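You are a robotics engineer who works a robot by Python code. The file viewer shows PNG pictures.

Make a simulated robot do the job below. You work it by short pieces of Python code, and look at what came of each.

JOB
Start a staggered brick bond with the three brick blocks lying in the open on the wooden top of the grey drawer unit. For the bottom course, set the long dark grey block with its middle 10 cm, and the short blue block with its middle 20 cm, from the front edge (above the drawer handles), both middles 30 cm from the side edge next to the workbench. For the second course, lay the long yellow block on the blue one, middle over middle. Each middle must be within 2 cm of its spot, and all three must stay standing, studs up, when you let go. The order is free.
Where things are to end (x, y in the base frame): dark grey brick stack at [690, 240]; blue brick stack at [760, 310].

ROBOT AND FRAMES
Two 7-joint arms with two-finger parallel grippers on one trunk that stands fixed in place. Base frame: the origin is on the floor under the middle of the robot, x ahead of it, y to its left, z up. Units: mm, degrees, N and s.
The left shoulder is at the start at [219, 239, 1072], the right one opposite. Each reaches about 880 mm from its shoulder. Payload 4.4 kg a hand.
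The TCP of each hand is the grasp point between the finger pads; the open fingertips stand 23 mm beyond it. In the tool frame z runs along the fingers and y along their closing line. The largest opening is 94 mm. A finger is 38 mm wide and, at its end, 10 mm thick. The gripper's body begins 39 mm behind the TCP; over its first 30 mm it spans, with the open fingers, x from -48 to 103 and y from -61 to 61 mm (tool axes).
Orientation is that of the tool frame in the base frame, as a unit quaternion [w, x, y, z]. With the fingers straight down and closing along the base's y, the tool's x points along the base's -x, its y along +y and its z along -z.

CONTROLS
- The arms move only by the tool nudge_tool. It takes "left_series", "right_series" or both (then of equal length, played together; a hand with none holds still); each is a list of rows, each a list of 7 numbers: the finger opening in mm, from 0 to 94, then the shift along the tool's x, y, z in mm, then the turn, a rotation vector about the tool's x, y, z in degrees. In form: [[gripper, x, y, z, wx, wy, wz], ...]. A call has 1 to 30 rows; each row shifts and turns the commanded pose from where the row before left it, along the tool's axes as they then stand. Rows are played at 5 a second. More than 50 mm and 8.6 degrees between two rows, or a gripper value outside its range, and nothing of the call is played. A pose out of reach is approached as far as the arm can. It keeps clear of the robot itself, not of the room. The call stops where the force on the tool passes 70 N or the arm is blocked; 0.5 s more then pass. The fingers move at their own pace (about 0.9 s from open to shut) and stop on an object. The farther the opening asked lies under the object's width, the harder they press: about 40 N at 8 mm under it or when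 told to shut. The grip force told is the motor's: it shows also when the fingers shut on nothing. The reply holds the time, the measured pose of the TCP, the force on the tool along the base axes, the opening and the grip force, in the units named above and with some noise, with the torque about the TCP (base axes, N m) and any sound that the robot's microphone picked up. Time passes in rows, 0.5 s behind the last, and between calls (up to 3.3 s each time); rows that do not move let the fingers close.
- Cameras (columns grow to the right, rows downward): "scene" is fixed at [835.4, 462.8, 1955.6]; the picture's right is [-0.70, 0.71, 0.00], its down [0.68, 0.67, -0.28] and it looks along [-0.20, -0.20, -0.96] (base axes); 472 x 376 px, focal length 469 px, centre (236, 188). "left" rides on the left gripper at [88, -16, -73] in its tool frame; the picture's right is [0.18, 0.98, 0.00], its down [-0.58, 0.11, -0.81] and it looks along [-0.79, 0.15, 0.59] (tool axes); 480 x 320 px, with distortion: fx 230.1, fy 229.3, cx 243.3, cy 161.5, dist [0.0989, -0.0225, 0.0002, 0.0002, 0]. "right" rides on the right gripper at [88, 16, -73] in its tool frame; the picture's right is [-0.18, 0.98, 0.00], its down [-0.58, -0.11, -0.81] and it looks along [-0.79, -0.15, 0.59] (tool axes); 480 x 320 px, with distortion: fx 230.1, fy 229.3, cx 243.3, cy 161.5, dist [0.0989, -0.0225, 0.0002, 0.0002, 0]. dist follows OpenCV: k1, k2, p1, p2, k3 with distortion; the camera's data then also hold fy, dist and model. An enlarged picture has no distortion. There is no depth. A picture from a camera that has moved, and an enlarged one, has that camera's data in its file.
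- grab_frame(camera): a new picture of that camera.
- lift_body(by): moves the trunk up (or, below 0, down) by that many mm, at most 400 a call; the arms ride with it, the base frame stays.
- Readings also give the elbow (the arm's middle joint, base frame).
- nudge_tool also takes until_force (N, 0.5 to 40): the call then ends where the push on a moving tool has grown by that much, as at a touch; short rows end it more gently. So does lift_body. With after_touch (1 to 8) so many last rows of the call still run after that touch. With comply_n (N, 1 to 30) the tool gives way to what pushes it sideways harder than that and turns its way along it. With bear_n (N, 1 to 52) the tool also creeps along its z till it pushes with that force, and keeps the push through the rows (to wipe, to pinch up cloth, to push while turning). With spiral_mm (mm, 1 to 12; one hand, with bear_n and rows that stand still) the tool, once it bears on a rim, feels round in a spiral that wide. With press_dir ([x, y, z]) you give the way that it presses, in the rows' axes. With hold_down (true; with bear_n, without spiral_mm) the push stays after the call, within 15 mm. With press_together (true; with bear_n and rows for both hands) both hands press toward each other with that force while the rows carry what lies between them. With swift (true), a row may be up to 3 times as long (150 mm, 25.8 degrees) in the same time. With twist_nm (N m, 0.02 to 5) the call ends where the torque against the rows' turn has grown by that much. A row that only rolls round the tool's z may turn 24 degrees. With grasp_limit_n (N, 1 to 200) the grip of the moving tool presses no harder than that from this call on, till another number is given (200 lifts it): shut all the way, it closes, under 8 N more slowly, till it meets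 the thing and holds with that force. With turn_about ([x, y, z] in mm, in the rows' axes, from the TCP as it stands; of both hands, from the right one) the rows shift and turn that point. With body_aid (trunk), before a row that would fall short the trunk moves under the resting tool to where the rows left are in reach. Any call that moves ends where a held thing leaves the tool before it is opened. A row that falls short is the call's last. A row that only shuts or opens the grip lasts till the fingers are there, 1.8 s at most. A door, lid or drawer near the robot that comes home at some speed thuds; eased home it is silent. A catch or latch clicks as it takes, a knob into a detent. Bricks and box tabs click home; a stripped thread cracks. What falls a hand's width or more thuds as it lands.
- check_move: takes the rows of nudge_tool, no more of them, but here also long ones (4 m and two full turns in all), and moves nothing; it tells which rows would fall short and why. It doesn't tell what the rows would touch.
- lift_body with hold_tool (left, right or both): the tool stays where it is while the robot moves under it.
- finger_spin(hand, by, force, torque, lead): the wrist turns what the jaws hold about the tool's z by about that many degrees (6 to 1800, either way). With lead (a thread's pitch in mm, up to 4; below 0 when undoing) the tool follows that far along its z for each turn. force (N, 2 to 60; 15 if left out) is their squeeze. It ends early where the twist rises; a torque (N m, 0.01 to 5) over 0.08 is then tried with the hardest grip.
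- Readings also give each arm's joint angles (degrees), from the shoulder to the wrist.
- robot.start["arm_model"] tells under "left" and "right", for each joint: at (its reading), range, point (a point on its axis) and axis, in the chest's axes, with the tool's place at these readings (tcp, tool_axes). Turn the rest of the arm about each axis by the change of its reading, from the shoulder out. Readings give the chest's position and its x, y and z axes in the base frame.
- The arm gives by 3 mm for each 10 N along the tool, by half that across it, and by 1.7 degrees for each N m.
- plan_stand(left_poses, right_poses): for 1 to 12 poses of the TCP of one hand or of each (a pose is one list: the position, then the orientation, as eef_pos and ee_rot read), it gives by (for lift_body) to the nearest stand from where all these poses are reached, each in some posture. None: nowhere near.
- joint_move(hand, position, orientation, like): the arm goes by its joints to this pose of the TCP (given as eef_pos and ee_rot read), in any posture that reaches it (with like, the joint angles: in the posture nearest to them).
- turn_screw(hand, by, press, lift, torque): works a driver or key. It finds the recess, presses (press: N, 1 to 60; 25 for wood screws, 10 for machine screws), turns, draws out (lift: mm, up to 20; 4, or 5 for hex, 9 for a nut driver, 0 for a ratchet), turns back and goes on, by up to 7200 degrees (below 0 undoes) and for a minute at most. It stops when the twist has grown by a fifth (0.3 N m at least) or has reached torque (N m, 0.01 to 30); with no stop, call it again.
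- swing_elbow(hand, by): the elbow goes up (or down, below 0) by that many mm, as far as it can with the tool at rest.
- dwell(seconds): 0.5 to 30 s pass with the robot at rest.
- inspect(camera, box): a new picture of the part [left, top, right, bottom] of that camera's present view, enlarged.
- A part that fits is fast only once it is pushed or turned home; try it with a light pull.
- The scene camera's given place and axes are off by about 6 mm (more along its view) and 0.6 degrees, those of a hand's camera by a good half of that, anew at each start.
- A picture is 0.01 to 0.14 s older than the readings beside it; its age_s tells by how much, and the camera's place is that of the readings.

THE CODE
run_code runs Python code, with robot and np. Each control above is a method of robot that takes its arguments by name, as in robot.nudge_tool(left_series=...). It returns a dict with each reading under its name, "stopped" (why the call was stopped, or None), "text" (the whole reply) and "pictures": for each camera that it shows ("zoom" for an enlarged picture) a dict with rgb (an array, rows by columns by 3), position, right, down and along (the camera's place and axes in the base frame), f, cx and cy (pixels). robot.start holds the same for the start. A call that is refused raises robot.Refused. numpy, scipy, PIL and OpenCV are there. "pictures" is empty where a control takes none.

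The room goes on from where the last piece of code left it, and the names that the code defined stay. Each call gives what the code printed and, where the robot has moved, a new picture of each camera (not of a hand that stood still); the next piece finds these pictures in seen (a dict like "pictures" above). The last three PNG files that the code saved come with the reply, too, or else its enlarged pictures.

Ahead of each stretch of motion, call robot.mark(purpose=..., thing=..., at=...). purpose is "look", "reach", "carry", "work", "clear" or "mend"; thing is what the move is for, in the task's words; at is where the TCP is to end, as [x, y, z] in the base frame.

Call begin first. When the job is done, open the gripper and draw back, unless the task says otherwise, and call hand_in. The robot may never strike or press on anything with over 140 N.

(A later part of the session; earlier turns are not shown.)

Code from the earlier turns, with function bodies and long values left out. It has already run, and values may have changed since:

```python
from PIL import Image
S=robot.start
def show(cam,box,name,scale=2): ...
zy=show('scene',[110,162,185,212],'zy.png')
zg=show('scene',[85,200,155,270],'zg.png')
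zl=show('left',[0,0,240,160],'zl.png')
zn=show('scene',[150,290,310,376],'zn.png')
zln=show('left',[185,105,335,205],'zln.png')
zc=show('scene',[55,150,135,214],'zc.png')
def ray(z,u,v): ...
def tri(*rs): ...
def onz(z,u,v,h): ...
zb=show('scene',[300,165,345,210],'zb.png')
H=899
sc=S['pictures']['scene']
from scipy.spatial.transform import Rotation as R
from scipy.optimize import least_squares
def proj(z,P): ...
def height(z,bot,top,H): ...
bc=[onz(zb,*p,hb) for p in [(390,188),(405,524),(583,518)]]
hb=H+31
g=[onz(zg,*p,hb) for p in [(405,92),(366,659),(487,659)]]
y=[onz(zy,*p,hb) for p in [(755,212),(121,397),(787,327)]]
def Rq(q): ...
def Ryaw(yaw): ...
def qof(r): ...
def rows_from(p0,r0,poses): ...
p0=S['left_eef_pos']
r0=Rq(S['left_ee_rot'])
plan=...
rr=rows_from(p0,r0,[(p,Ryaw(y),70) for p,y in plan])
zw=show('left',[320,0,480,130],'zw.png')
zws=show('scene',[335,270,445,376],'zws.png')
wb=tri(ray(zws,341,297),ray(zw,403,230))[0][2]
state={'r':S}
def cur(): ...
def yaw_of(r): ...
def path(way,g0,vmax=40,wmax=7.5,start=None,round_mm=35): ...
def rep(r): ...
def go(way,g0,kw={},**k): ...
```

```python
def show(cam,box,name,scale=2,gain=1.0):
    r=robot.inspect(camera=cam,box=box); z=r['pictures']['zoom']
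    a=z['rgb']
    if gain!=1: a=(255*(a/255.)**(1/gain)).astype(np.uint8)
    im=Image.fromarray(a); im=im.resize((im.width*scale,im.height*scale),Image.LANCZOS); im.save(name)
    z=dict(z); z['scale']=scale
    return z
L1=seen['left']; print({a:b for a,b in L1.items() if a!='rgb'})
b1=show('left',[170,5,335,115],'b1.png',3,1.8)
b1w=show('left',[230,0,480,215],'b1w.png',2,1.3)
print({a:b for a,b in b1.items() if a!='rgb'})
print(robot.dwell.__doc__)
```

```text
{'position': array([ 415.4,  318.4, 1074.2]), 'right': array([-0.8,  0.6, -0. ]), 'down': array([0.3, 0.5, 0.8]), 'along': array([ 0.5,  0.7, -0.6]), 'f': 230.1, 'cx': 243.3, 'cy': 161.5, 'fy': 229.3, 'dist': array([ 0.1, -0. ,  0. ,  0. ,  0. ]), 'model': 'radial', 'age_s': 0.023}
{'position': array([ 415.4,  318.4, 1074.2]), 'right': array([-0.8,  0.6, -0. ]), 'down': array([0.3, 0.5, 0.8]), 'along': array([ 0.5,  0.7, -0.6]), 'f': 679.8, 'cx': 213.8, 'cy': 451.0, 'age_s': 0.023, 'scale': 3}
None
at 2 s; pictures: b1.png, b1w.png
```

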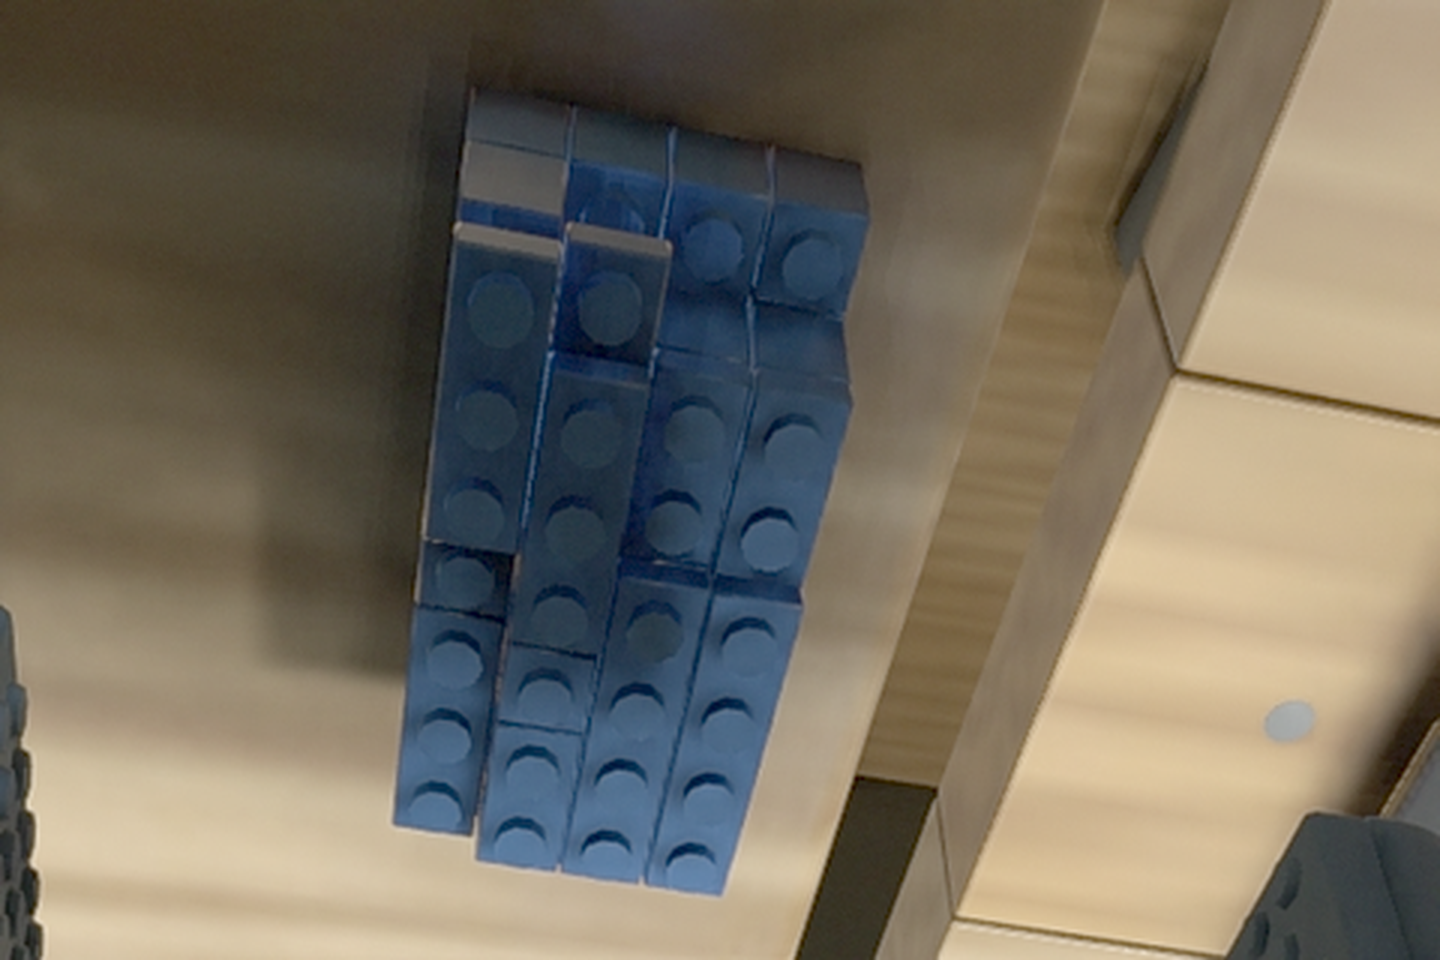

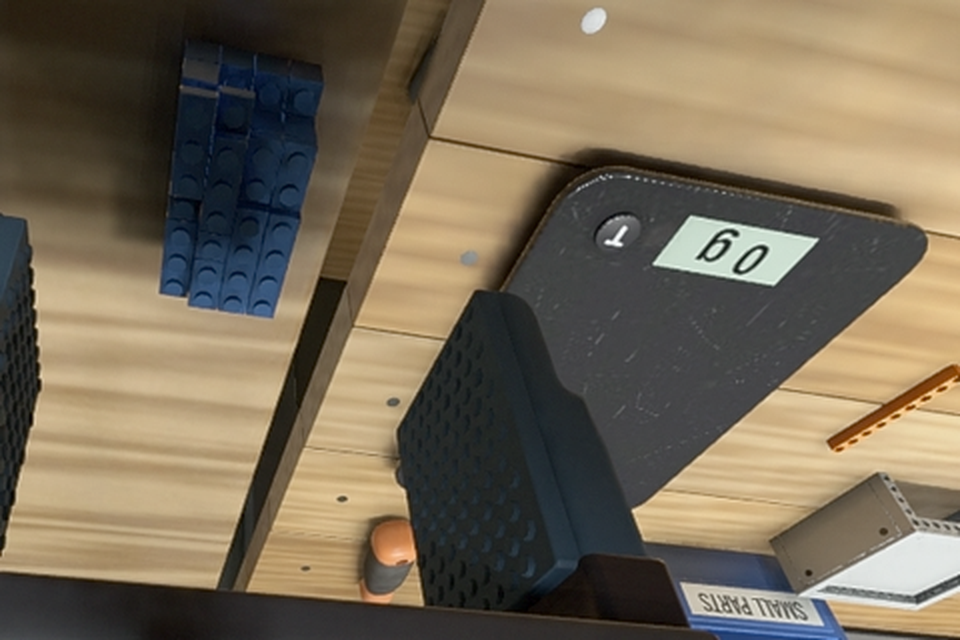

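```python
def corr(z,c):
    """c: 3 shift (mm, camera axes) + 3 rot (deg, camera axes)"""
    M=np.c_[z['right'],z['down'],z['along']]
    U,_,Vt=np.linalg.svd(M);M=U@Vt
    z2={k:v for k,v in z.items() if k!='rgb'}
    z2['position']=np.array(z['position'])+M@c[:3]
    M2=M@R.from_rotvec(np.radians(c[3:6])).as_matrix()
    z2['right'],z2['down'],z2['along']=M2.T
    return z2
def isscene(z): return abs(z['position'][2]-1955.6)<0.5
pts={} # name -> list of (z,u,v,sigma px)
def add(n,z,u,v,s=1.5): pts.setdefault(n,[]).append((z,u,v,s))
add('er',zn,76,370,2);add('er',zln,77,376,3)
add('fe',zn,85,432,2);add('fe',zln,122,398,2)
add('nb1',zn,424,388,2);add('nb1',zln,324,295,3)
add('nb2',zn,822,341,2);add('nb2',zln,630,124,3)
add('T_cornerA',zc,247,232,3);add('T_cornerA',zl,76,497,3)
add('y1',zy,99,386,2);add('y1',zl,248,516,2)
add('y2',zy,771,190,2);add('y2',zl,294,349,3)
add('W4',zws,341,297);add('W4',zw,403,230);add('W4',b1w,342,498)
add('W5',zws,368,608);add('W5',zw,446,397);add('W5',b1w,305,568)
add('W3',zws,316,2,3);add('W3',zw,347,13);add('W3',b1w,393,402)
add('W2',sc,1094/3,690/3,0.6);add('W2',b1w,469,258);
add('W1',sc,1084/3,577/3,0.6);add('W1',b1w,594,20)
add('hole',zws,518,368,2);add('hole',zw,567,253,2)
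zbs={0:[(390,188),(393,243),(397,297),(398,358),(401,415),(403,470),(405,524)],1:[(443,193),(451,240),(455,296),(457,352),(461,408),(464,463),(467,518)],2:[None,(503,248),(506,303),(515,351),(518,407),(522,462),(525,518)],3:[None,(561,248),(566,302),(573,350),(576,407),(579,462),(583,518)]}
b1s={0:[(499,315),(487,423),(474,515),(465,583),(455,665),(445,741),(435,808)],1:[(609,314),(591,437),(575,535),(559,620),(545,699),(532,773),(519,843)],2:[(713,253),(694,436),(673,530),(654,637),(636,712),(620,786),(605,855)],3:[(812,268),(792,448),(769,545),(748,647),(728,725),(708,797),(690,868)]}
for c in range(4):
    for r_ in range(7):
        if zbs[c][r_]:
            add(f'B{c}{r_}',zb,*zbs[c][r_],2);add(f'B{c}{r_}',b1,*b1s[c][r_],3)
add('T_bl',b1,470,89,3);add('T_br',b1,862,165,3)
add('T_fl',zb,355,594,3);add('T_fr',zb,577,594,3)
def solve(extra=None,nx=0,x0e=[],verbose=True):
    names=list(pts)
    P0=[]
    for n in names:
        ob=pts[n]
        if len(ob)>1: P0.append(tri(*[ray(o[0],o[1],o[2]) for o in ob])[0])
        else: P0.append(onz(ob[0][0],ob[0][1],ob[0][2],899))
    x0=np.r_[np.zeros(12),899,801,x0e,np.ravel(P0)]
    k=14+len(x0e)
    def f(x):
        cs,cl=x[:6],x[6:12];Ht,Hw=x[12:14];P=dict(zip(names,x[k:].reshape(-1,3)))
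        res=[cs/np.array([4,4,8,.4,.4,.4]),cl/np.array([2.2,2.2,3,.25,.25,.25])]
        cache={}
        def C(z):
            if id(z) not in cache: cache[id(z)]=corr(z,cs if isscene(z) else cl)
            return cache[id(z)]
        for n in names:
            for z,u,v,s in pts[n]: res.append((proj(C(z),P[n])[0]-[u,v])/s)
            if n.startswith('T_'): res.append([(P[n][2]-Ht)/0.5])
            if n.startswith('W'): res.append([(P[n][2]-Hw)/0.5])
        if extra: res+=extra(P,x[14:k],Ht,C)
        return np.concatenate([np.ravel(a) for a in res])
    o=least_squares(f,x0,loss='soft_l1',f_scale=2)
    x=o.x; cov=np.linalg.pinv(o.jac.T@o.jac); sd=np.sqrt(np.diag(cov))
    P=dict(zip(names,x[k:].reshape(-1,3)))
    if verbose:
        with np.printoptions(precision=2):
            print('cost',o.cost,'n',len(o.fun),'scene',x[:6],'left',x[6:12],'H',x[12:14],sd[12:14],'extra',x[14:k],sd[14:k])
    return x,P,o
def ex_blue(P,e,Ht,C):
    cx,cy,yaw,pl,pw=e[:5];u=np.array([np.cos(np.radians(yaw)),np.sin(np.radians(yaw))]);v=np.array([-u[1],u[0]])
    res=[[(pl-8)/0.1,(pw-8)/0.3]]
    g=lambda c,r:np.array([cx,cy])+u*(r-3)*pl+v*(c-1.5)*pw
    for n in P:
        if n[0]=='B': res.append((P[n][:2]-g(int(n[1]),int(n[2])))/0.3)
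    for n,(c,r) in {'T_bl':(-.5,-.5),'T_br':(3.5,-.5),'T_fl':(-.5,6.5),'T_fr':(3.5,6.5)}.items(): res.append((P[n][:2]-g(c,r))/0.4)
    return res
x,P,o=solve(ex_blue,x0e=[472,396,45,8,8])
for n in P:
    if n[0]!='B': print(n,P[n])
print(np.array([[P.get(f'B{c}{r}',[0,0,np.nan])[2]-x[12] for c in range(4)] for r in range(7)]))
```

```text
cost 6.596380536624804 n 254 scene [ 3.02  1.37 -8.13 -0.13  0.23 -0.02] left [ 0.83  0.11  1.64 -0.15 -0.03  0.05] H [899.63 800.7 ] [3.06 3.43] extra [474.82 400.62  45.18   7.94   7.93] [1.12 1.26 0.3  0.05 0.08]
er [926.9 338.9 904.6]
fe [939.5 358.2 905.5]
nb1 [841.1 435.8 911.7]
nb2 [726.3 528.2 910.9]
T_cornerA [850.1 -48.3 899.6]
y1 [810.4  68.5 930.6]
y2 [697.8 125.6 922.8]
W4 [585.7 684.1 800.6]
W5 [655.9 754.4 800.8]
W3 [515.6 613.8 800.7]
W2 [445.2 543.6 800.8]
W1 [374.9 473.1 800.7]
hole [568.8 734.4 831.8]
T_bl [466.6 369.8 899.7]
T_br [444.1 392.  899.6]
T_fl [505.5 409.3 899.7]
T_fr [483.2 431.5 899.6]
[[26.  23.1  nan  nan]
 [26.3 26.2 23.1 22.5]
 [26.1 26.4 23.2 23.2]
 [23.3 26.1 26.3 25.8]
 [23.  25.9 25.8 25.5]
 [23.  25.8 25.8 25.5]
 [22.8 25.9 25.7 25.7]]
at 2 s; pictures: none, as the robot has not moved
```

```python
g=robot.grab_frame(camera='left'); print(g['text']); print([k for k in g]); print(g['pictures']['left']['position'])
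rows=path([([474.8,400.6,960],45.2,66),([474.8,400.6,928],45.2,62)],70,vmax=25)
print(np.array(rows)); c=robot.check_move(left_series=rows); print(c['text'])
```

```text
taken
['stopped', 'text', 'taken', 'pictures']
[ 415.4  318.4 1074.2]
[[69.5 -1.9 -0.1  5.7 -0.  -0.  -0. ]
 [68.2 -4.6 -0.4 13.9 -0.  -0.  -0.1]
 [66.1 -5.7 -0.4 20.7 -0.  -0.1 -0.1]
 [64.  -2.  -0.1 18.5 -0.  -0.  -0. ]
 [62.5 -0.   0.  11.5 -0.  -0.   0. ]
 [62.  -0.   0.   4.3 -0.  -0.   0. ]]
every row is in reach
at 2 s; pictures: scene
```

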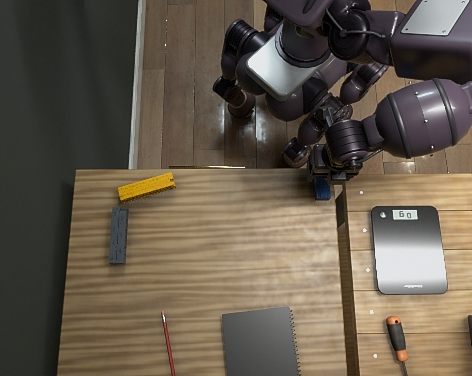

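```python
robot.mark(purpose='reach',thing='short blue block',at=[475,401,928])
r=go([([474.3,401,960],45.2,66),([474.3,401,929],45.2,62)],70,vmax=25)
```

```text
6 rows
t 4.3 stopped None pos [475.4, 398.7, 927.2] yaw 45.0 z-axis [   0.2    0.5 -100. ] F [0.3, -0.3, -0.3] T [0.01, 0.03, 0.03] w 61.9 g 0.2 J [71.0, 128.5, -52.8, 140.4, 103.1, -59.9, 84.1] elbow [223.0, 566.7, 1255.6]
at 4 s; pictures: scene, left
```

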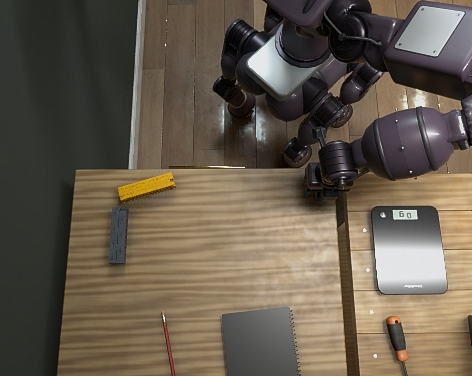

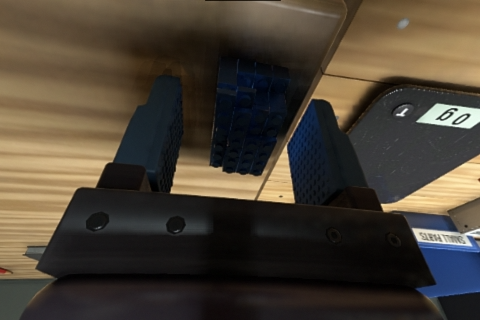

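```python
b2=show('left',[170,0,370,180],'b2.png',3,1.8)
# commanded pose, integrated from the rows played so far
cp=np.array(S['left_eef_pos'],float);cr=Rq(S['left_ee_rot'])
cp=np.array([466,390,1000.]);cr=Ryaw(45)
st=(np.array([464.0,391.5,1002.7]),Rq([-0.001,-0.383,0.924,-0.002]))
def integ(p,r,rows):
    p=np.array(p,float)
    for w in rows:
        p=p+r.apply(w[1:4]); r=r*R.from_rotvec(np.radians(w[4:7]))
    return p,r
cp,cr=integ(cp,cr,path([([474.3,401,960],45.2,66),([474.3,401,929],45.2,62)],70,vmax=25,start=st))
print(cp,yaw_of(cr),cr.apply([0,0,100]))
```

```text
[476.3 399.8 926.3] 45.1714915030565 [   0.     0.4 -100. ]
at 4 s; pictures: b2.png
```

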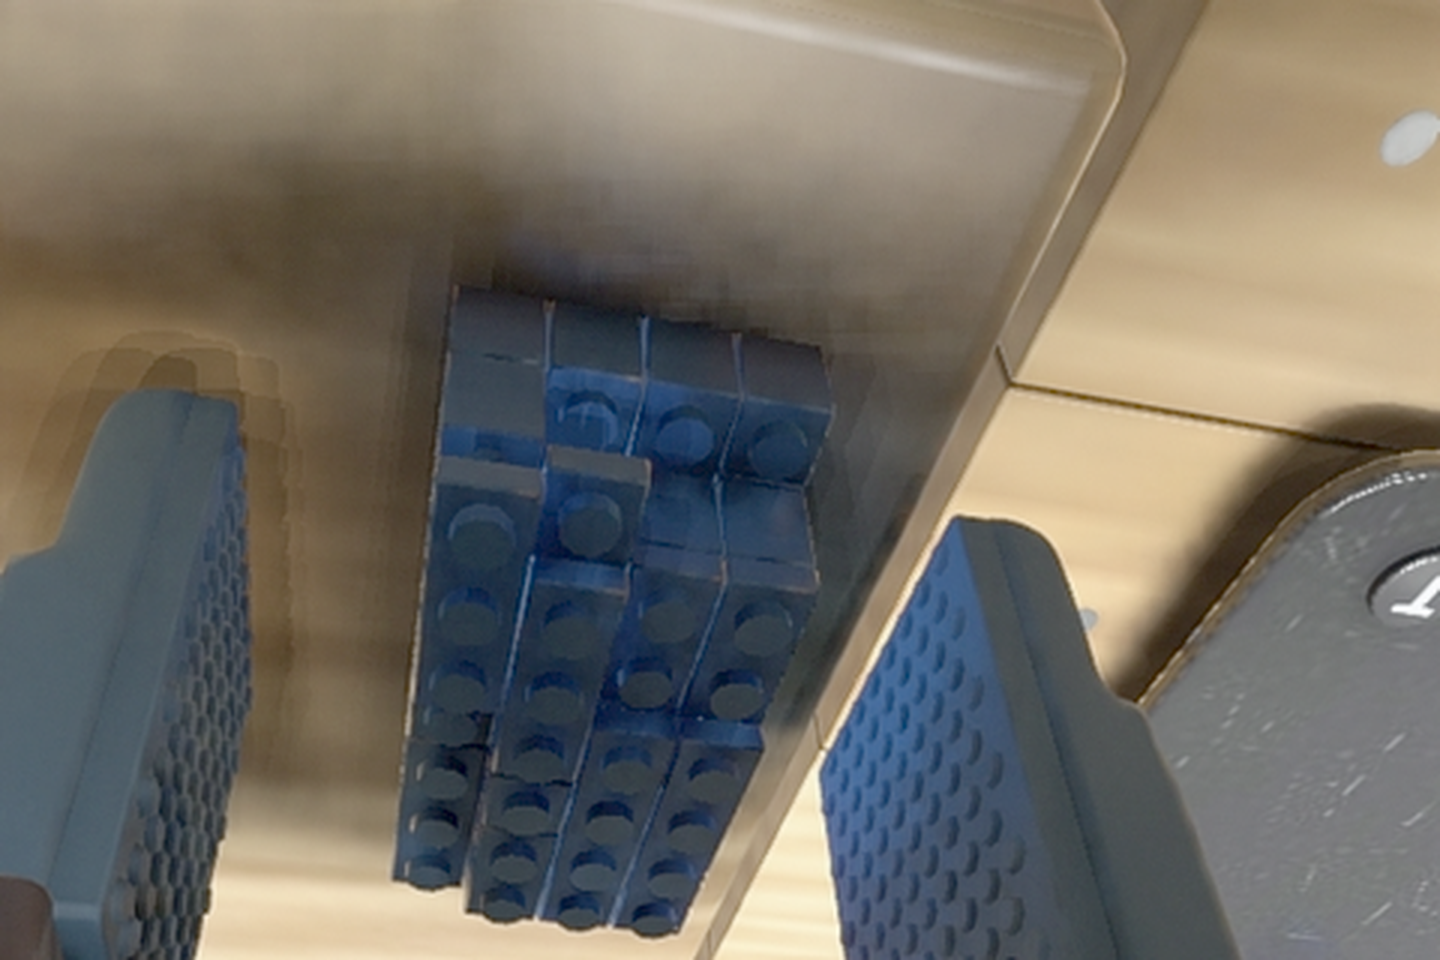

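```python
for n,uv in {'B00':(481,538),'B01':(469,620),'B02':(458,690),'B04':(443,779),'B05':(434,830),'B06':(428,874),'B10':(589,527),'B11':(570,637),'B12':(553,704),'B13':(538,766),'B14':(525,818),'B15':(513,866),'B16':(502,908),'B21':(666,621),'B22':(645,687),'B24':(609,826),'B25':(593,873),'B26':(579,914),'B31':(763,631),'B32':(736,698),'B34':(690,834),'B35':(671,880),'B36':(654,921),'T_bl':(456,286),'T_br':(823,348)}.items(): add(n,b2,*uv,4)
add('W1',b2,1411,138,3)
x,P,o=solve(ex_blue,x0e=[472,396,45,8,8])
print(np.array([[P.get(f'B{c}{r}',[0,0,np.nan])[2]-x[12] for c in range(4)] for r in range(7)]))
cs,cl,Ht=x[:6],x[6:12],x[12]
F=[onz(corr(zc,cs),*p,Ht) for p in[(270,232),(930,228)]]+[onz(corr(zb,cs),*p,Ht) for p in[(20,55),(620,52)]]
Sd=[onz(corr(zb,cs),*p,Ht) for p in[(651,90),(693,740)]]+[onz(corr(zws,cs),*p,Ht) for p in[(120,10),(168,740)]]
F=np.array(F);Sd=np.array(Sd)
nn=np.array([1,1,0])/2**.5;ee=np.array([1,-1,0])/2**.5
print('front n-coord',F@nn,'at e',F@ee);print('side e-coord',Sd@ee,'at n',Sd@nn)
print('hand cam side',[onz(corr(b2,cl),*p,Ht)@ee for p in[(1115,100),(1000,345)]],[onz(corr(b1,cl),*p,Ht)@ee for p in[(1100,5),(800,950)]],'front',onz(corr(b2,cl),1095,5,Ht)@nn)
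print('given', np.array([690,240,0])@nn,np.array([690,240,0])@ee,np.array([760,310,0])@nn)
```

```text
cost 43.58830769296027 n 306 scene [12.81  1.84 -6.63  0.34 -0.07  1.05] left [10.64 -2.52 -2.25  0.03 -1.46 -0.09] H [898.34 797.99] [2.85 2.96] extra [467.96 399.94  44.18   7.98   7.96] [0.93 0.88 0.37 0.04 0.06]
[[25.8 22.8  nan  nan]
 [26.1 26.2 22.9 22.3]
 [26.1 26.3 22.9 22.8]
 [23.3 26.2 26.2 25.6]
 [23.  26.  25.8 25.5]
 [23.1 26.  25.8 25.4]
 [22.9 26.  25.7 25.5]]
front n-coord [550.  552.6 560.  561.8] at e [627.9 493.1 106.3  20.4]
side e-coord [16.5 18.6 20.3 24.9] at n [ 567.6  663.3  806.8 1022.1]
hand cam side [np.float64(17.848289614258082), np.float64(17.76665987015285)] [np.float64(17.38850274487949), np.float64(18.078882218776062)] front 557.693990022951
given 657.6093065034892 318.19805153394634 756.6042558696057
at 4 s; pictures: none, as the robot has not moved
```

```python
r=state['r'];p,rq=cur()
print(b2['position'],p+rq.apply([88,-16,-73]),b2['age_s'],seen['left']['position'])
print(b1['position'],st[0]+st[1].apply([88,-16,-73]))
for z in (b1,b2):
    with np.printoptions(precision=4): print(z['along'],z['right'],z['f'],z['cx'],z['cy'])
# PnP of the blue block in each view alone
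def blue_model():
    hh=np.array([[26,23,np.nan,np.nan],[26,26,23,23],[26,26,23,23],[23,26,26,26],[23,26,26,26],[23,26,26,26],[23,26,26,26]])-0.1
    M={f'B{c}{r}':np.array([(r-3)*7.95,(c-1.5)*7.95,hh[r,c]]) for c in range(4) for r in range(7)}
    M.update({'T_bl':np.array([-27.8,-15.9,0]),'T_br':np.array([-27.8,15.9,0]),'T_fl':np.array([27.8,-15.9,0]),'T_fr':np.array([27.8,15.9,0])})
    return M
M=blue_model()
for z in (b1,b2,zb):
    ob=[(M[n],o[1:3]) for n in M if n in pts for o in pts[n] if o[0] is z]
    X=np.array([a for a,b in ob]);U=np.array([b for a,b in ob])
    o=least_squares(lambda q:(proj(z,R.from_euler('z',q[3],degrees=True).apply(X)+q[:3])-U).ravel(),[475,400,900,45])
    print(o.x,np.sqrt(np.mean(o.fun**2)))
print('W1',[onz(o[0],o[1],o[2],800) for o in pts['W1']])
```

```text
[427.3 326.3 998.4] [424.4 324.8 999.7] 0.048 [427.3 326.3 998.4]
[ 415.4  318.4 1074.2] [ 413.1  318.3 1076. ]
[ 0.4558  0.663  -0.594 ] [-0.8259  0.5638 -0.0043] 679.8 213.8 451.0
[ 0.4575  0.6665 -0.5886] [-0.8242  0.5663  0.0009] 423.0 193.2 285.9
[474.7 399.  899.6  45.3] 1.725767167949414
[476.1 397.9 899.4  45.1] 1.5916969922574635
[475.1 391.  890.8  45. ] 0.8571283270539014
W1 [array([379. , 463.4, 800. ]), array([374.2, 471.5, 800. ]), array([375.8, 470.9, 800. ])]
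at 4 s; pictures: none, as the robot has not moved
```

```python
def vkey(z): return tuple(np.round(z['position'],0))
def solve(extra=None,x0e=[],verbose=True):
    names=list(pts)
    views=sorted({vkey(o[0]) for n in names for o in pts[n] if not isscene(o[0])})
    P0=[]
    for n in names:
        ob=pts[n]
        if len({vkey(o[0]) for o in ob})>1: P0.append(tri(*[ray(o[0],o[1],o[2]) for o in ob])[0])
        else: P0.append(onz(ob[0][0],ob[0][1],ob[0][2],900))
    nv=len(views)
    x0=np.r_[np.zeros(12),900,801,x0e,np.zeros(6*nv),np.ravel(P0)]
    k0=14+len(x0e);k=k0+6*nv
    def mk(x):
        cs,cl=x[:6],x[6:12];V=dict(zip(views,x[k0:k].reshape(-1,6)));cache={}
        def C(z):
            if id(z) not in cache: cache[id(z)]=corr(z,cs if isscene(z) else cl+V.get(vkey(z),0))
            return cache[id(z)]
        return C
    def f(x):
        cs,cl=x[:6],x[6:12];Ht,Hw=x[12:14];P=dict(zip(names,x[k:].reshape(-1,3)))
        res=[cs/np.array([4,4,8,.4,.4,.4]),cl/np.array([2.2,2.2,3,.25,.25,.25]),x[k0:k].reshape(-1,6)/np.array([1.2,1.2,1.2,.12,.12,.12])]
        C=mk(x)
        for n in names:
            for z,u,v,s in pts[n]: res.append((proj(C(z),P[n])[0]-[u,v])/s)
            if n.startswith('T_'): res.append([(P[n][2]-Ht)/0.5])
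            if n.startswith('W'): res.append([(P[n][2]-Hw)/0.5])
        if extra: res+=extra(P,x[14:k0],Ht,C)
        return np.concatenate([np.ravel(a) for a in res])
    o=least_squares(f,x0,method='lm')
    x=o.x; cov=np.linalg.pinv(o.jac.T@o.jac); sd=np.sqrt(np.diag(cov))
    P=dict(zip(names,x[k:].reshape(-1,3)))
    if verbose:
        with np.printoptions(precision=2):
            print('cost',o.cost,'n',len(o.fun),'scene',x[:6],'left',x[6:12],'H',x[12:14],sd[12:14],'extra',x[14:k0],sd[14:k0]);print(views,x[k0:k].reshape(-1,6))
    return x,P,mk(x)
x,P,C=solve(ex_blue,x0e=[472,396,45,8,8])
Ht=x[12]
F=np.array([onz(C(zc),*p,Ht) for p in[(270,232),(930,228)]]+[onz(C(zb),*p,Ht) for p in[(20,55),(620,52)]])
Sd=np.array([onz(C(zb),*p,Ht) for p in[(651,90),(693,740)]]+[onz(C(zws),*p,Ht) for p in[(120,10),(168,740)]])
print('front n-coord',F@nn,'at e',F@ee);print('side e-coord',Sd@ee,'at n',Sd@nn)
print('hand cam side',[onz(C(b2),*p,Ht)@ee for p in[(1115,100),(1000,345)]],[onz(C(b1),*p,Ht)@ee for p in[(1100,5),(800,950)]],'front',onz(C(b2),1095,5,Ht)@nn)
g=[onz(C(zg),*p,Ht+25) for p in [(405,92),(366,659),(487,659)]]
print('grey centre',(g[0]+g[2])/2, np.degrees(np.arctan2(*(g[1]-g[0])[1::-1])))
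y=[onz(C(zy),*p,Ht+31) for p in [(755,212),(121,397),(787,327)]]
print('yellow centre',(y[1]+y[2])/2, np.degrees(np.arctan2(*(y[1]-y[0])[1::-1])))
```

```text
cost 10.343169554112114 n 324 scene [ 2.59  1.39 -8.46 -0.11  0.19  0.01] left [ 0.61 -0.09  1.38 -0.12 -0.06  0.02] H [899.18 800.22] [3.01 3.61] extra [475.26 399.56  45.14   7.95   7.93] [1.85 1.91 0.3  0.05 0.07]
[(np.float64(376.0), np.float64(370.0), np.float64(1287.0)), (np.float64(415.0), np.float64(318.0), np.float64(1074.0)), (np.float64(427.0), np.float64(326.0), np.float64(998.0))] [[-0.27  0.25  0.61 -0.03 -0.04  0.01]
 [-0.61 -0.48 -0.15 -0.03 -0.01  0.04]
 [ 1.06  0.2  -0.24  0.03  0.04 -0.05]]
front n-coord [566.3 566.4 566.3 566.5] at e [632.3 498.4 112.5  26.5]
side e-coord [22.4 22.8 22.  22.7] at n [ 572.2  667.7  811.3 1027.3]
hand cam side [np.float64(23.658442267094696), np.float64(23.193052188996003)] [np.float64(23.309627658882142), np.float64(22.254400311581016)] front 562.6446106028861
grey centre [883.8 146.1 924.2] 44.846889144923935
yellow centre [762.5 109.8 930.2] -28.17553647978078
at 4 s; pictures: none, as the robot has not moved
```

```python
cmd={'p':cp,'r':cr}
def play(rows,**kw):
    r=robot.nudge_tool(left_series=rows,**kw); print(len(rows),'rows'); rep(r)
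    if r['stopped'] is None: cmd['p'],cmd['r']=integ(cmd['p'],cmd['r'],rows)
    else: cmd['p'],cmd['r']=cur()
    return r
def go(way,g0,kw={},**k):
    return play(path(way,g0,start=(cmd['p'],cmd['r']),**k),**kw)
def ne(n,e): return (n*nn+e*ee)[:2]
TB=ne(762,320.5);TG=ne(662,320.5);print(TB,TG)
robot.mark(purpose='reach',thing='short blue block',at=[475,400,927])
r=play([[0,0,0,0,0,0,0]],grasp_limit_n=25)
if 26<r['left_width']<35:
    robot.mark(purpose='carry',thing='short blue block',at=[*TB,927])
    r=go([([*cmd['p'][:2],985],45.1,0),([*TB,985],45,0),([*TB,935],45,0)],0,vmax=40,round_mm=40)
```

```text
[765.4 312.2] [694.7 241.5]
1 rows
t 5.9 stopped None pos [475.5, 398.7, 927.2] yaw 45.0 z-axis [   0.2    0.5 -100. ] F [0.0, -0.6, -0.5] T [-0.01, 0.02, 0.01] w 31.3 g 21.3 J [71.0, 128.5, -52.8, 140.4, 103.1, -59.9, 84.1] elbow [223.0, 566.7, 1255.6]
13 rows
t 9.2 stopped None pos [766.6, 311.6, 937.5] yaw 44.9 z-axis [  -0.1   -0.3 -100. ] F [0.0, 0.5, 0.2] T [0.0, -0.01, 0.02] w 31.3 g 21.7 J [92.0, 71.1, -44.6, 91.3, 83.8, -100.3, 84.7] elbow [481.2, 504.5, 1040.7]
at 9 s; pictures: scene, left
```

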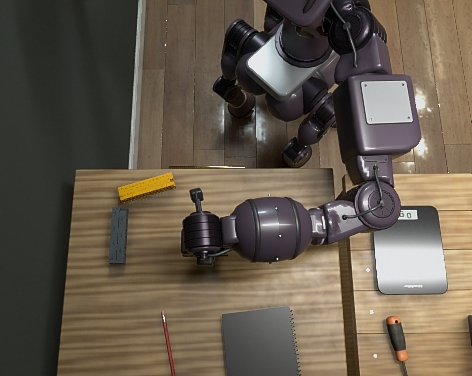

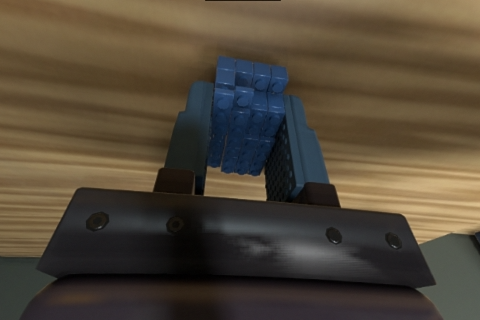

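```python
robot.mark(purpose='carry',thing='short blue block',at=[*TB,927])
r=play([[0,0,0,3.5,0,0,0],[0,0,0,2.5,0,0,0]]+[[0,0,0,1.5,0,0,0]]*5,until_force=3)
print(r['text'][:300])
b3=show('left',[170,0,370,180],'b3.png',3,1.3)
```

```text
7 rows
t 11.1 stopped stopped in row 7 (left hand): the force on the tool changed by as much as was asked; the commanded pose now lies on the row's line, as far along as the tool got pos [763.9, 311.8, 926.9] yaw 44.9 z-axis [   0.1   -0.2 -100. ] F [0.5, 0.3, 1.1] T [0.03, 0.02, -0.01] w 31.3 g 22.3 J [91.2, 70.9, -44.8, 91.3, 83.2, -99.5, 84.6] elbow [481.7, 505.7, 1037.1]
time_s: 11.1
left_eef_pos: [763.9, 311.8, 926.9]
left_ee_rot: [0.0, -0.382, 0.924, -0.001]
left_contact_force: [0.5, 0.3, 1.1]
left_torque: [0.03, 0.02, -0.01]
left_width: 31.3
left_gripper_force: 22.3
left_joint angles: [91.2, 70.9, -44.8, 91.3, 83.2, -99.5, 84.6]
left_elbow: [481.7, 505.7, 1037.1]
at 11 s; pictures: scene, left, b3.png
```

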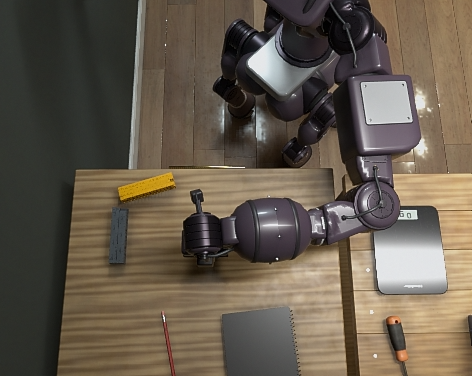

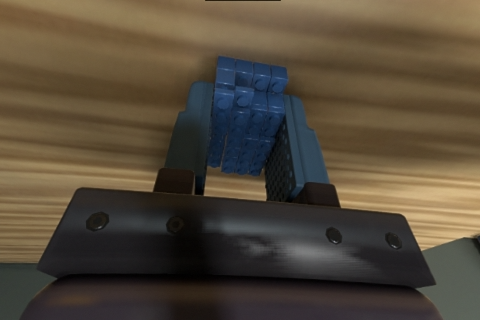

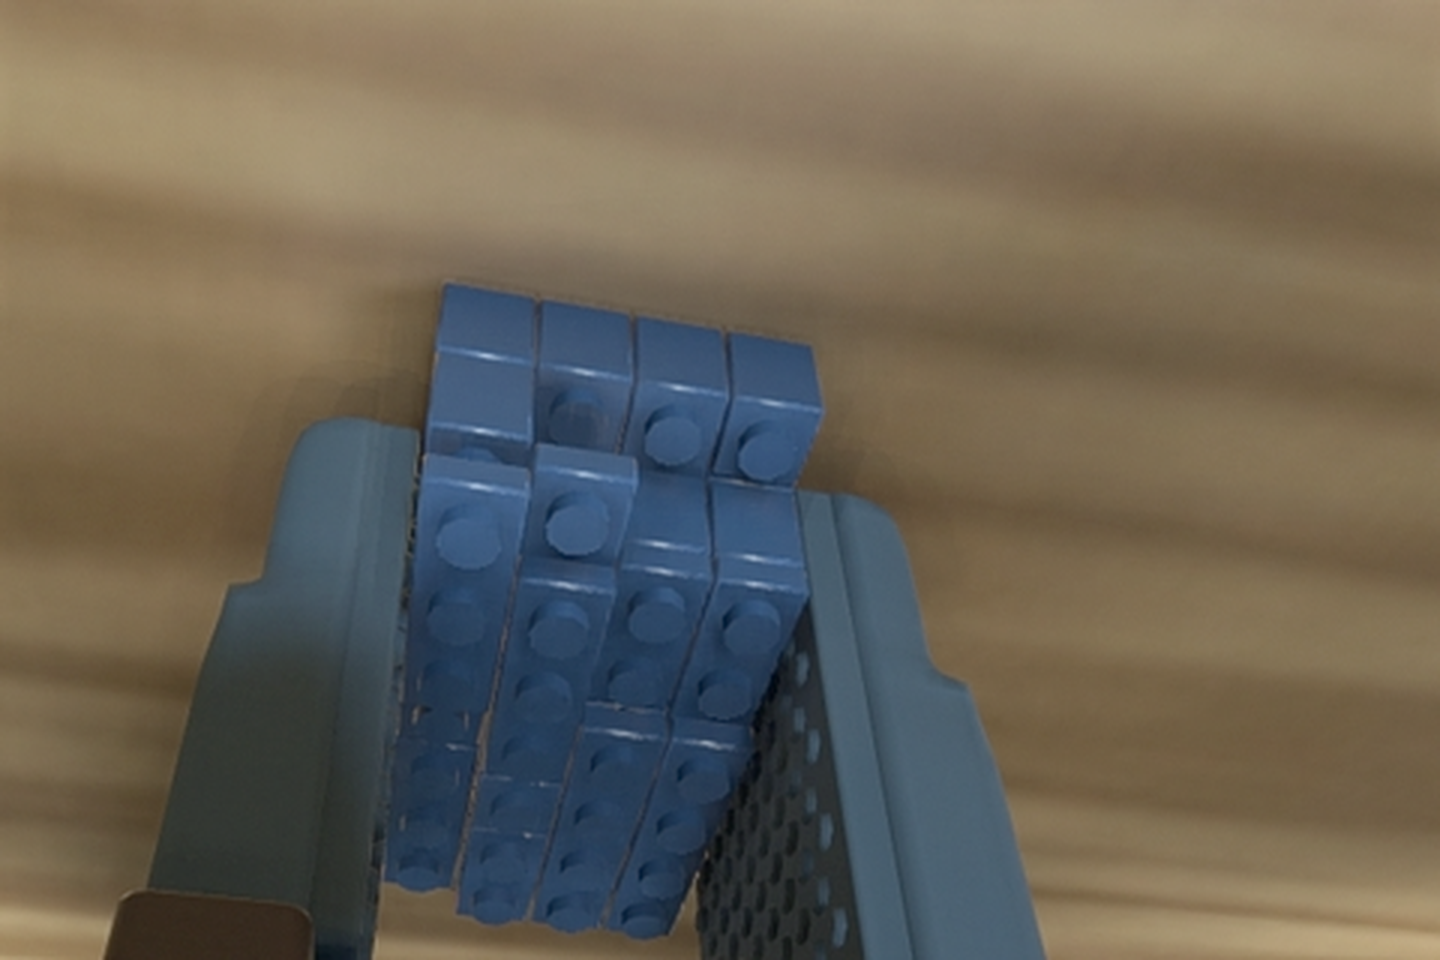

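```python
cmd['p']=np.array([*TB,926.5]);cmd['r']=Ryaw(45)
robot.mark(purpose='clear',thing='short blue block',at=[*TB,985])
r=play([[56,0,0,0,0,0,0]])
print(r['left_width'])
if r['left_width']>45:
    robot.mark(purpose='reach',thing='long dark grey block',at=[884,146,927])
    r=go([([*TB,1000],45,60),([882,145,1000],44.9,66),([883,145.5,975],44.9,66)],56,vmax=40,round_mm=40)
    g1=show('left',[120,0,370,190],'g1.png',3,1.4)
    sb=show('scene',[172,205,242,265],'sb.png',2,1.2)
```

```text
1 rows
t 11.9 stopped None pos [763.8, 311.7, 927.0] yaw 44.9 z-axis [   0.1   -0.2 -100. ] F [-1.1, -0.1, -0.4] T [0.02, 0.0, -0.01] w 56.7 g 0.0 J [91.1, 70.9, -44.8, 91.3, 83.2, -99.5, 84.6] elbow [480.5, 504.6, 1037.3]
56.7
10 rows
t 14.4 stopped None pos [881.4, 147.0, 975.2] yaw 45.2 z-axis [   0.2    0.5 -100. ] F [-0.4, 0.8, 0.0] T [-0.02, 0.01, -0.01] w 65.5 g 0.1 J [114.7, 43.3, -57.1, 55.9, 78.7, -101.4, 81.4] elbow [591.4, 320.0, 1075.6]
at 14 s; pictures: scene, left, g1.png, sb.png
```

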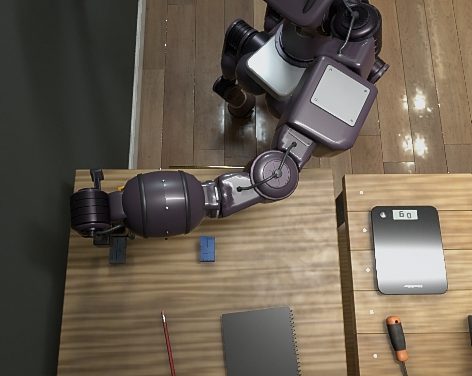

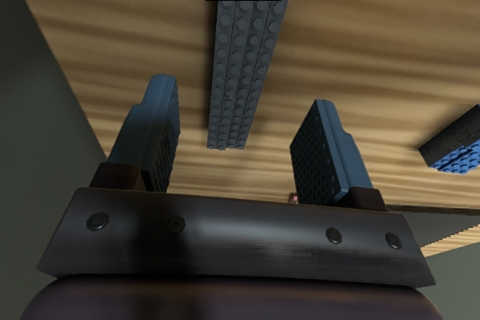

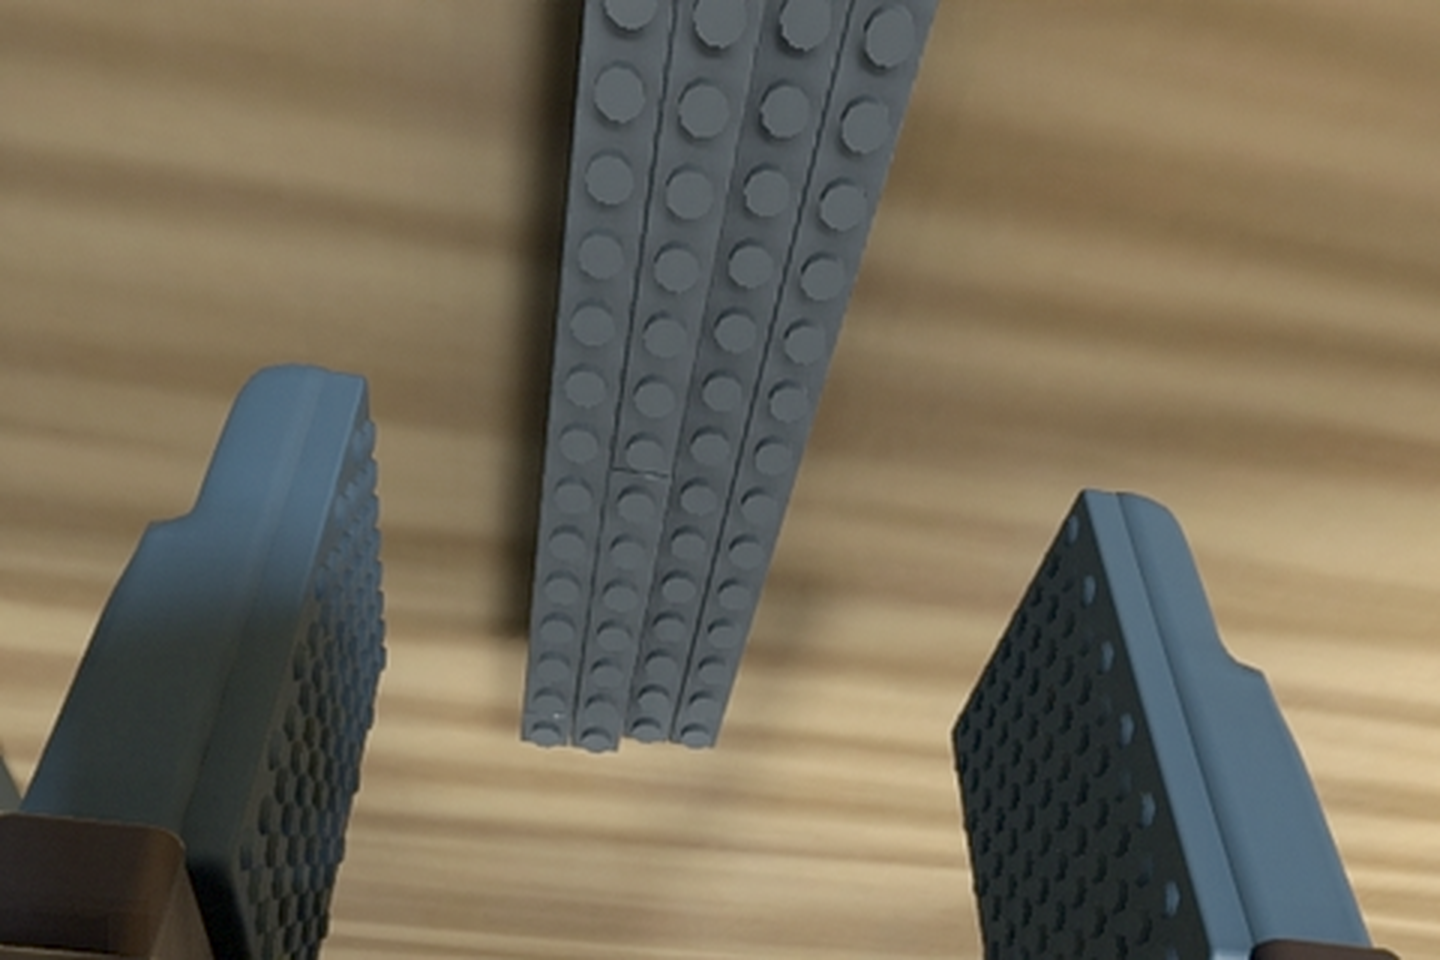

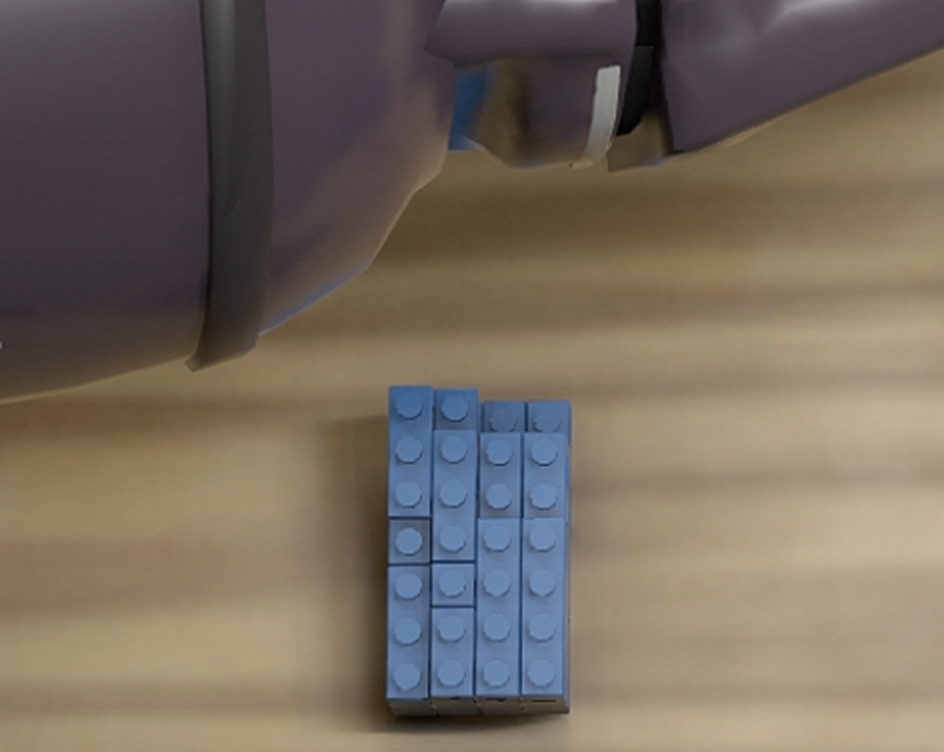

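```python
G={(0,3):((397,201),(620,96)),(0,8):((384,389),(579,445)),(0,15):((366,659),(545,736)),(1,3):((435,202),(703,112)),(1,8):((423,388),(644,454)),(1,15):((405,658),(595,740)),(2,3):((477,204),(785,112)),(2,8):((465,390),(709,449)),(2,15):((448,659),(646,731)),(3,3):((514,204),(865,126)),(3,8):((503,390),(771,457)),(3,15):((487,659),(693,736))}
for (c,r_),(a,b) in G.items(): add(f'G{c}_{r_}',zg,*a,2);add(f'G{c}_{r_}',g1,*b,3)
add('T_g',zg,530,690,2)
def ex2(P,e,Ht,C):
    res=ex_blue(P,e,Ht,C)
    cx,cy,yaw=e[5:8];pl,pw=e[3:5];u=np.array([np.cos(np.radians(yaw)),np.sin(np.radians(yaw))]);v=np.array([-u[1],u[0]])
    g=lambda c,r:np.array([cx,cy])+u*(r-7.5)*pl+v*(c-1.5)*pw
    for n in P:
        if n[0]=='G': c,r=map(int,n[1:].split('_'));res.append((P[n][:2]-g(c,r))/0.3)
    res.append((P['T_g'][:2]-g(3.5,15.5))/0.4)
    return res
x,P,C=solve(ex2,x0e=[475,400,45,8,8,884,146,45])
Ht=x[12]
print(np.array([[P[f'G{c}_{r}'][2]-Ht for c in range(4)] for r in (3,8,15)]))
bb=[onz(C(sb),*p,Ht+h) for p,h in [((409,405),26),((541,675),26)]]; bcn=(bb[0]+bb[1])/2; print('blue now',bcn,bcn@nn,bcn@ee)
print('TCP by cam',g1['position']-Rq(state['r']['left_ee_rot']).apply([88,-16,-73]), cmd['p'])
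```

```text
cost 11.936673451807632 n 407 scene [  2.2    1.45 -11.15  -0.12   0.16   0.02] left [ 0.6  -0.34  1.36 -0.14 -0.08  0.03] H [898.69 799.41] [2.72 3.24] extra [475.56 399.51  45.12   7.98   7.96 885.2  145.21  44.94] [1.8  1.88 0.26 0.03 0.06 2.   2.11 0.25]
[(np.float64(376.0), np.float64(370.0), np.float64(1287.0)), (np.float64(415.0), np.float64(318.0), np.float64(1074.0)), (np.float64(427.0), np.float64(326.0), np.float64(998.0)), (np.float64(832.0), np.float64(72.0), np.float64(1048.0))] [[-0.25  0.5   0.35 -0.04 -0.04  0.02]
 [-0.82 -0.44 -0.22 -0.02 -0.02  0.04]
 [ 0.82  0.1  -0.16  0.03  0.03 -0.05]
 [ 0.42 -0.26  0.25  0.01  0.01  0.  ]]
[[27.1 26.7 23.6 23.4]
 [27.1 26.9 24.  23.7]
 [27.  26.8 23.7 23.5]]
blue now [765.2 310.7 924.7] 760.7301231616083 321.37033500014087
TCP by cam [883.1 146.  975. ] [883.  145.5 975. ]
at 14 s; pictures: none, as the robot has not moved
```

```python
robot.mark(purpose='reach',thing='long dark grey block',at=[885,145,927])
r=go([([884.8,145.2,950],44.9,62),([884.8,145.2,927],44.9,58)],66,vmax=22)
print(r['left_contact_force'])
if np.linalg.norm(r['left_contact_force'])<3:
    r=play([[0,0,0,0,0,0,0]],grasp_limit_n=25)
    g2=show('left',[150,0,350,190],'g2.png',3,1.4)
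```

```text
4 rows
t 16.1 stopped None pos [882.9, 146.2, 926.3] yaw 45.2 z-axis [   0.2    0.5 -100. ] F [0.5, -0.6, -1.0] T [-0.01, -0.05, 0.01] w 58.5 g 0.0 J [110.9, 42.2, -57.3, 55.8, 76.8, -97.8, 81.1] elbow [588.1, 320.1, 1050.2]
[0.5, -0.6, -1.0]
1 rows
t 17.5 stopped None pos [882.9, 146.1, 926.2] yaw 45.2 z-axis [   0.2    0.5 -100. ] F [-0.1, 0.8, 0.2] T [-0.02, -0.01, -0.03] w 31.4 g 23.4 J [110.9, 42.2, -57.3, 55.7, 76.8, -97.8, 81.1] elbow [588.1, 320.1, 1050.2]
at 18 s; pictures: scene, left, g2.png
```

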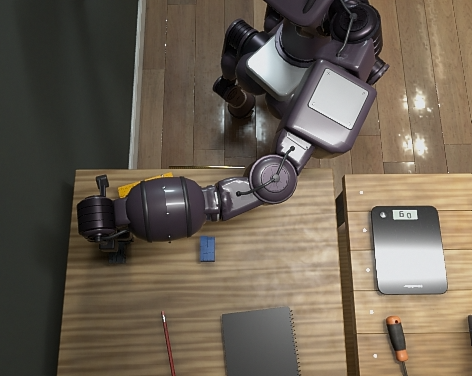

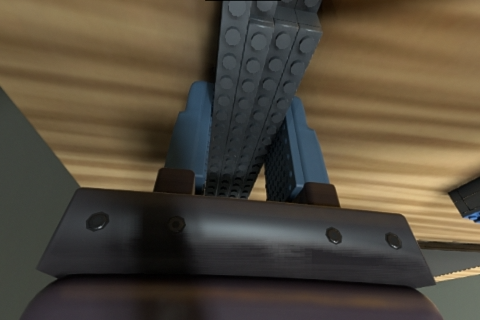

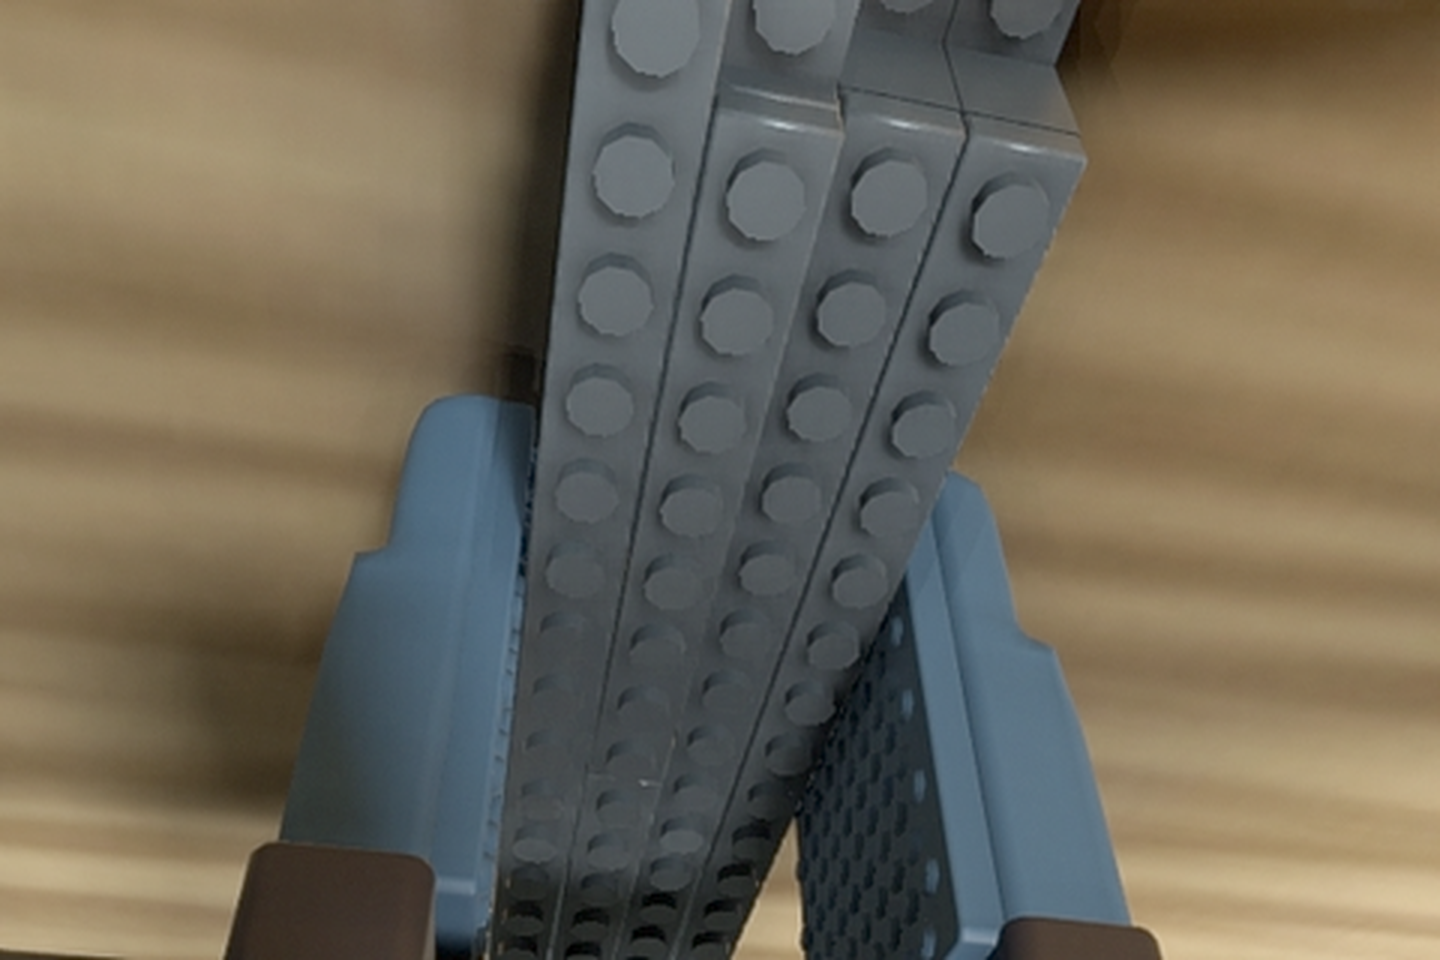

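```python
def pnp(z,X,U,q0):
    X=np.array(X,float);U=np.array(U,float)
    o=least_squares(lambda q:(proj(z,R.from_euler('z',q[3],degrees=True).apply(X)+q[:3])-U).ravel(),q0)
    return o.x,np.sqrt(np.mean(o.fun**2))
cl=x[6:12]
ob={(0,0):(654,32),(0,1):(634,178),(0,2):(616,302),(0,3):(599,407),(1,1):(765,203),(1,2):(736,323),(1,3):(711,425),(1,4):(691,513),(2,1):(888,202),(2,2):(850,315),(2,3):(818,414),(3,1):(1010,224),(3,2):(964,334),(3,3):(923,431),(3,5):(858,584),(3,7):(808,707),(0,10):(535,852)}
q,e_=pnp(corr(g2,cl),[[(r_-7.5)*7.98,(c-1.5)*7.96,26.9 if c<2 else 23.7] for c,r_ in ob],list(ob.values()),[885,145,899,45])
print(q,e_); off=q[:3]-cmd['p']; print('offset from TCP along n, e',off@nn,off@ee)
if abs(off@nn)<4 and abs(off@ee)<4:
    TG=ne(661-off@nn,321.2-off@ee);print(TG)
    robot.mark(purpose='carry',thing='long dark grey block',at=[*TG,927])
    r=go([([*cmd['p'][:2],992],44.9,0),([*TG,992],45,0),([*TG,934],45,0)],0,vmax=36,round_mm=35)
```

```text
[885.1 144.5 899.1  45. ] 1.208326718930568
offset from TCP along n, e -0.282498531971165 0.7739726728485192
[694.2 241. ]
12 rows
t 20.4 stopped None pos [692.8, 241.7, 933.2] yaw 45.0 z-axis [   0.    0. -100.] F [-0.4, 0.2, -0.4] T [-0.02, -0.01, 0.01] w 31.4 g 23.4 J [96.1, 74.2, -53.5, 108.6, 89.0, -95.4, 101.7] elbow [479.2, 512.1, 1063.1]
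at 20 s; pictures: scene, left
```

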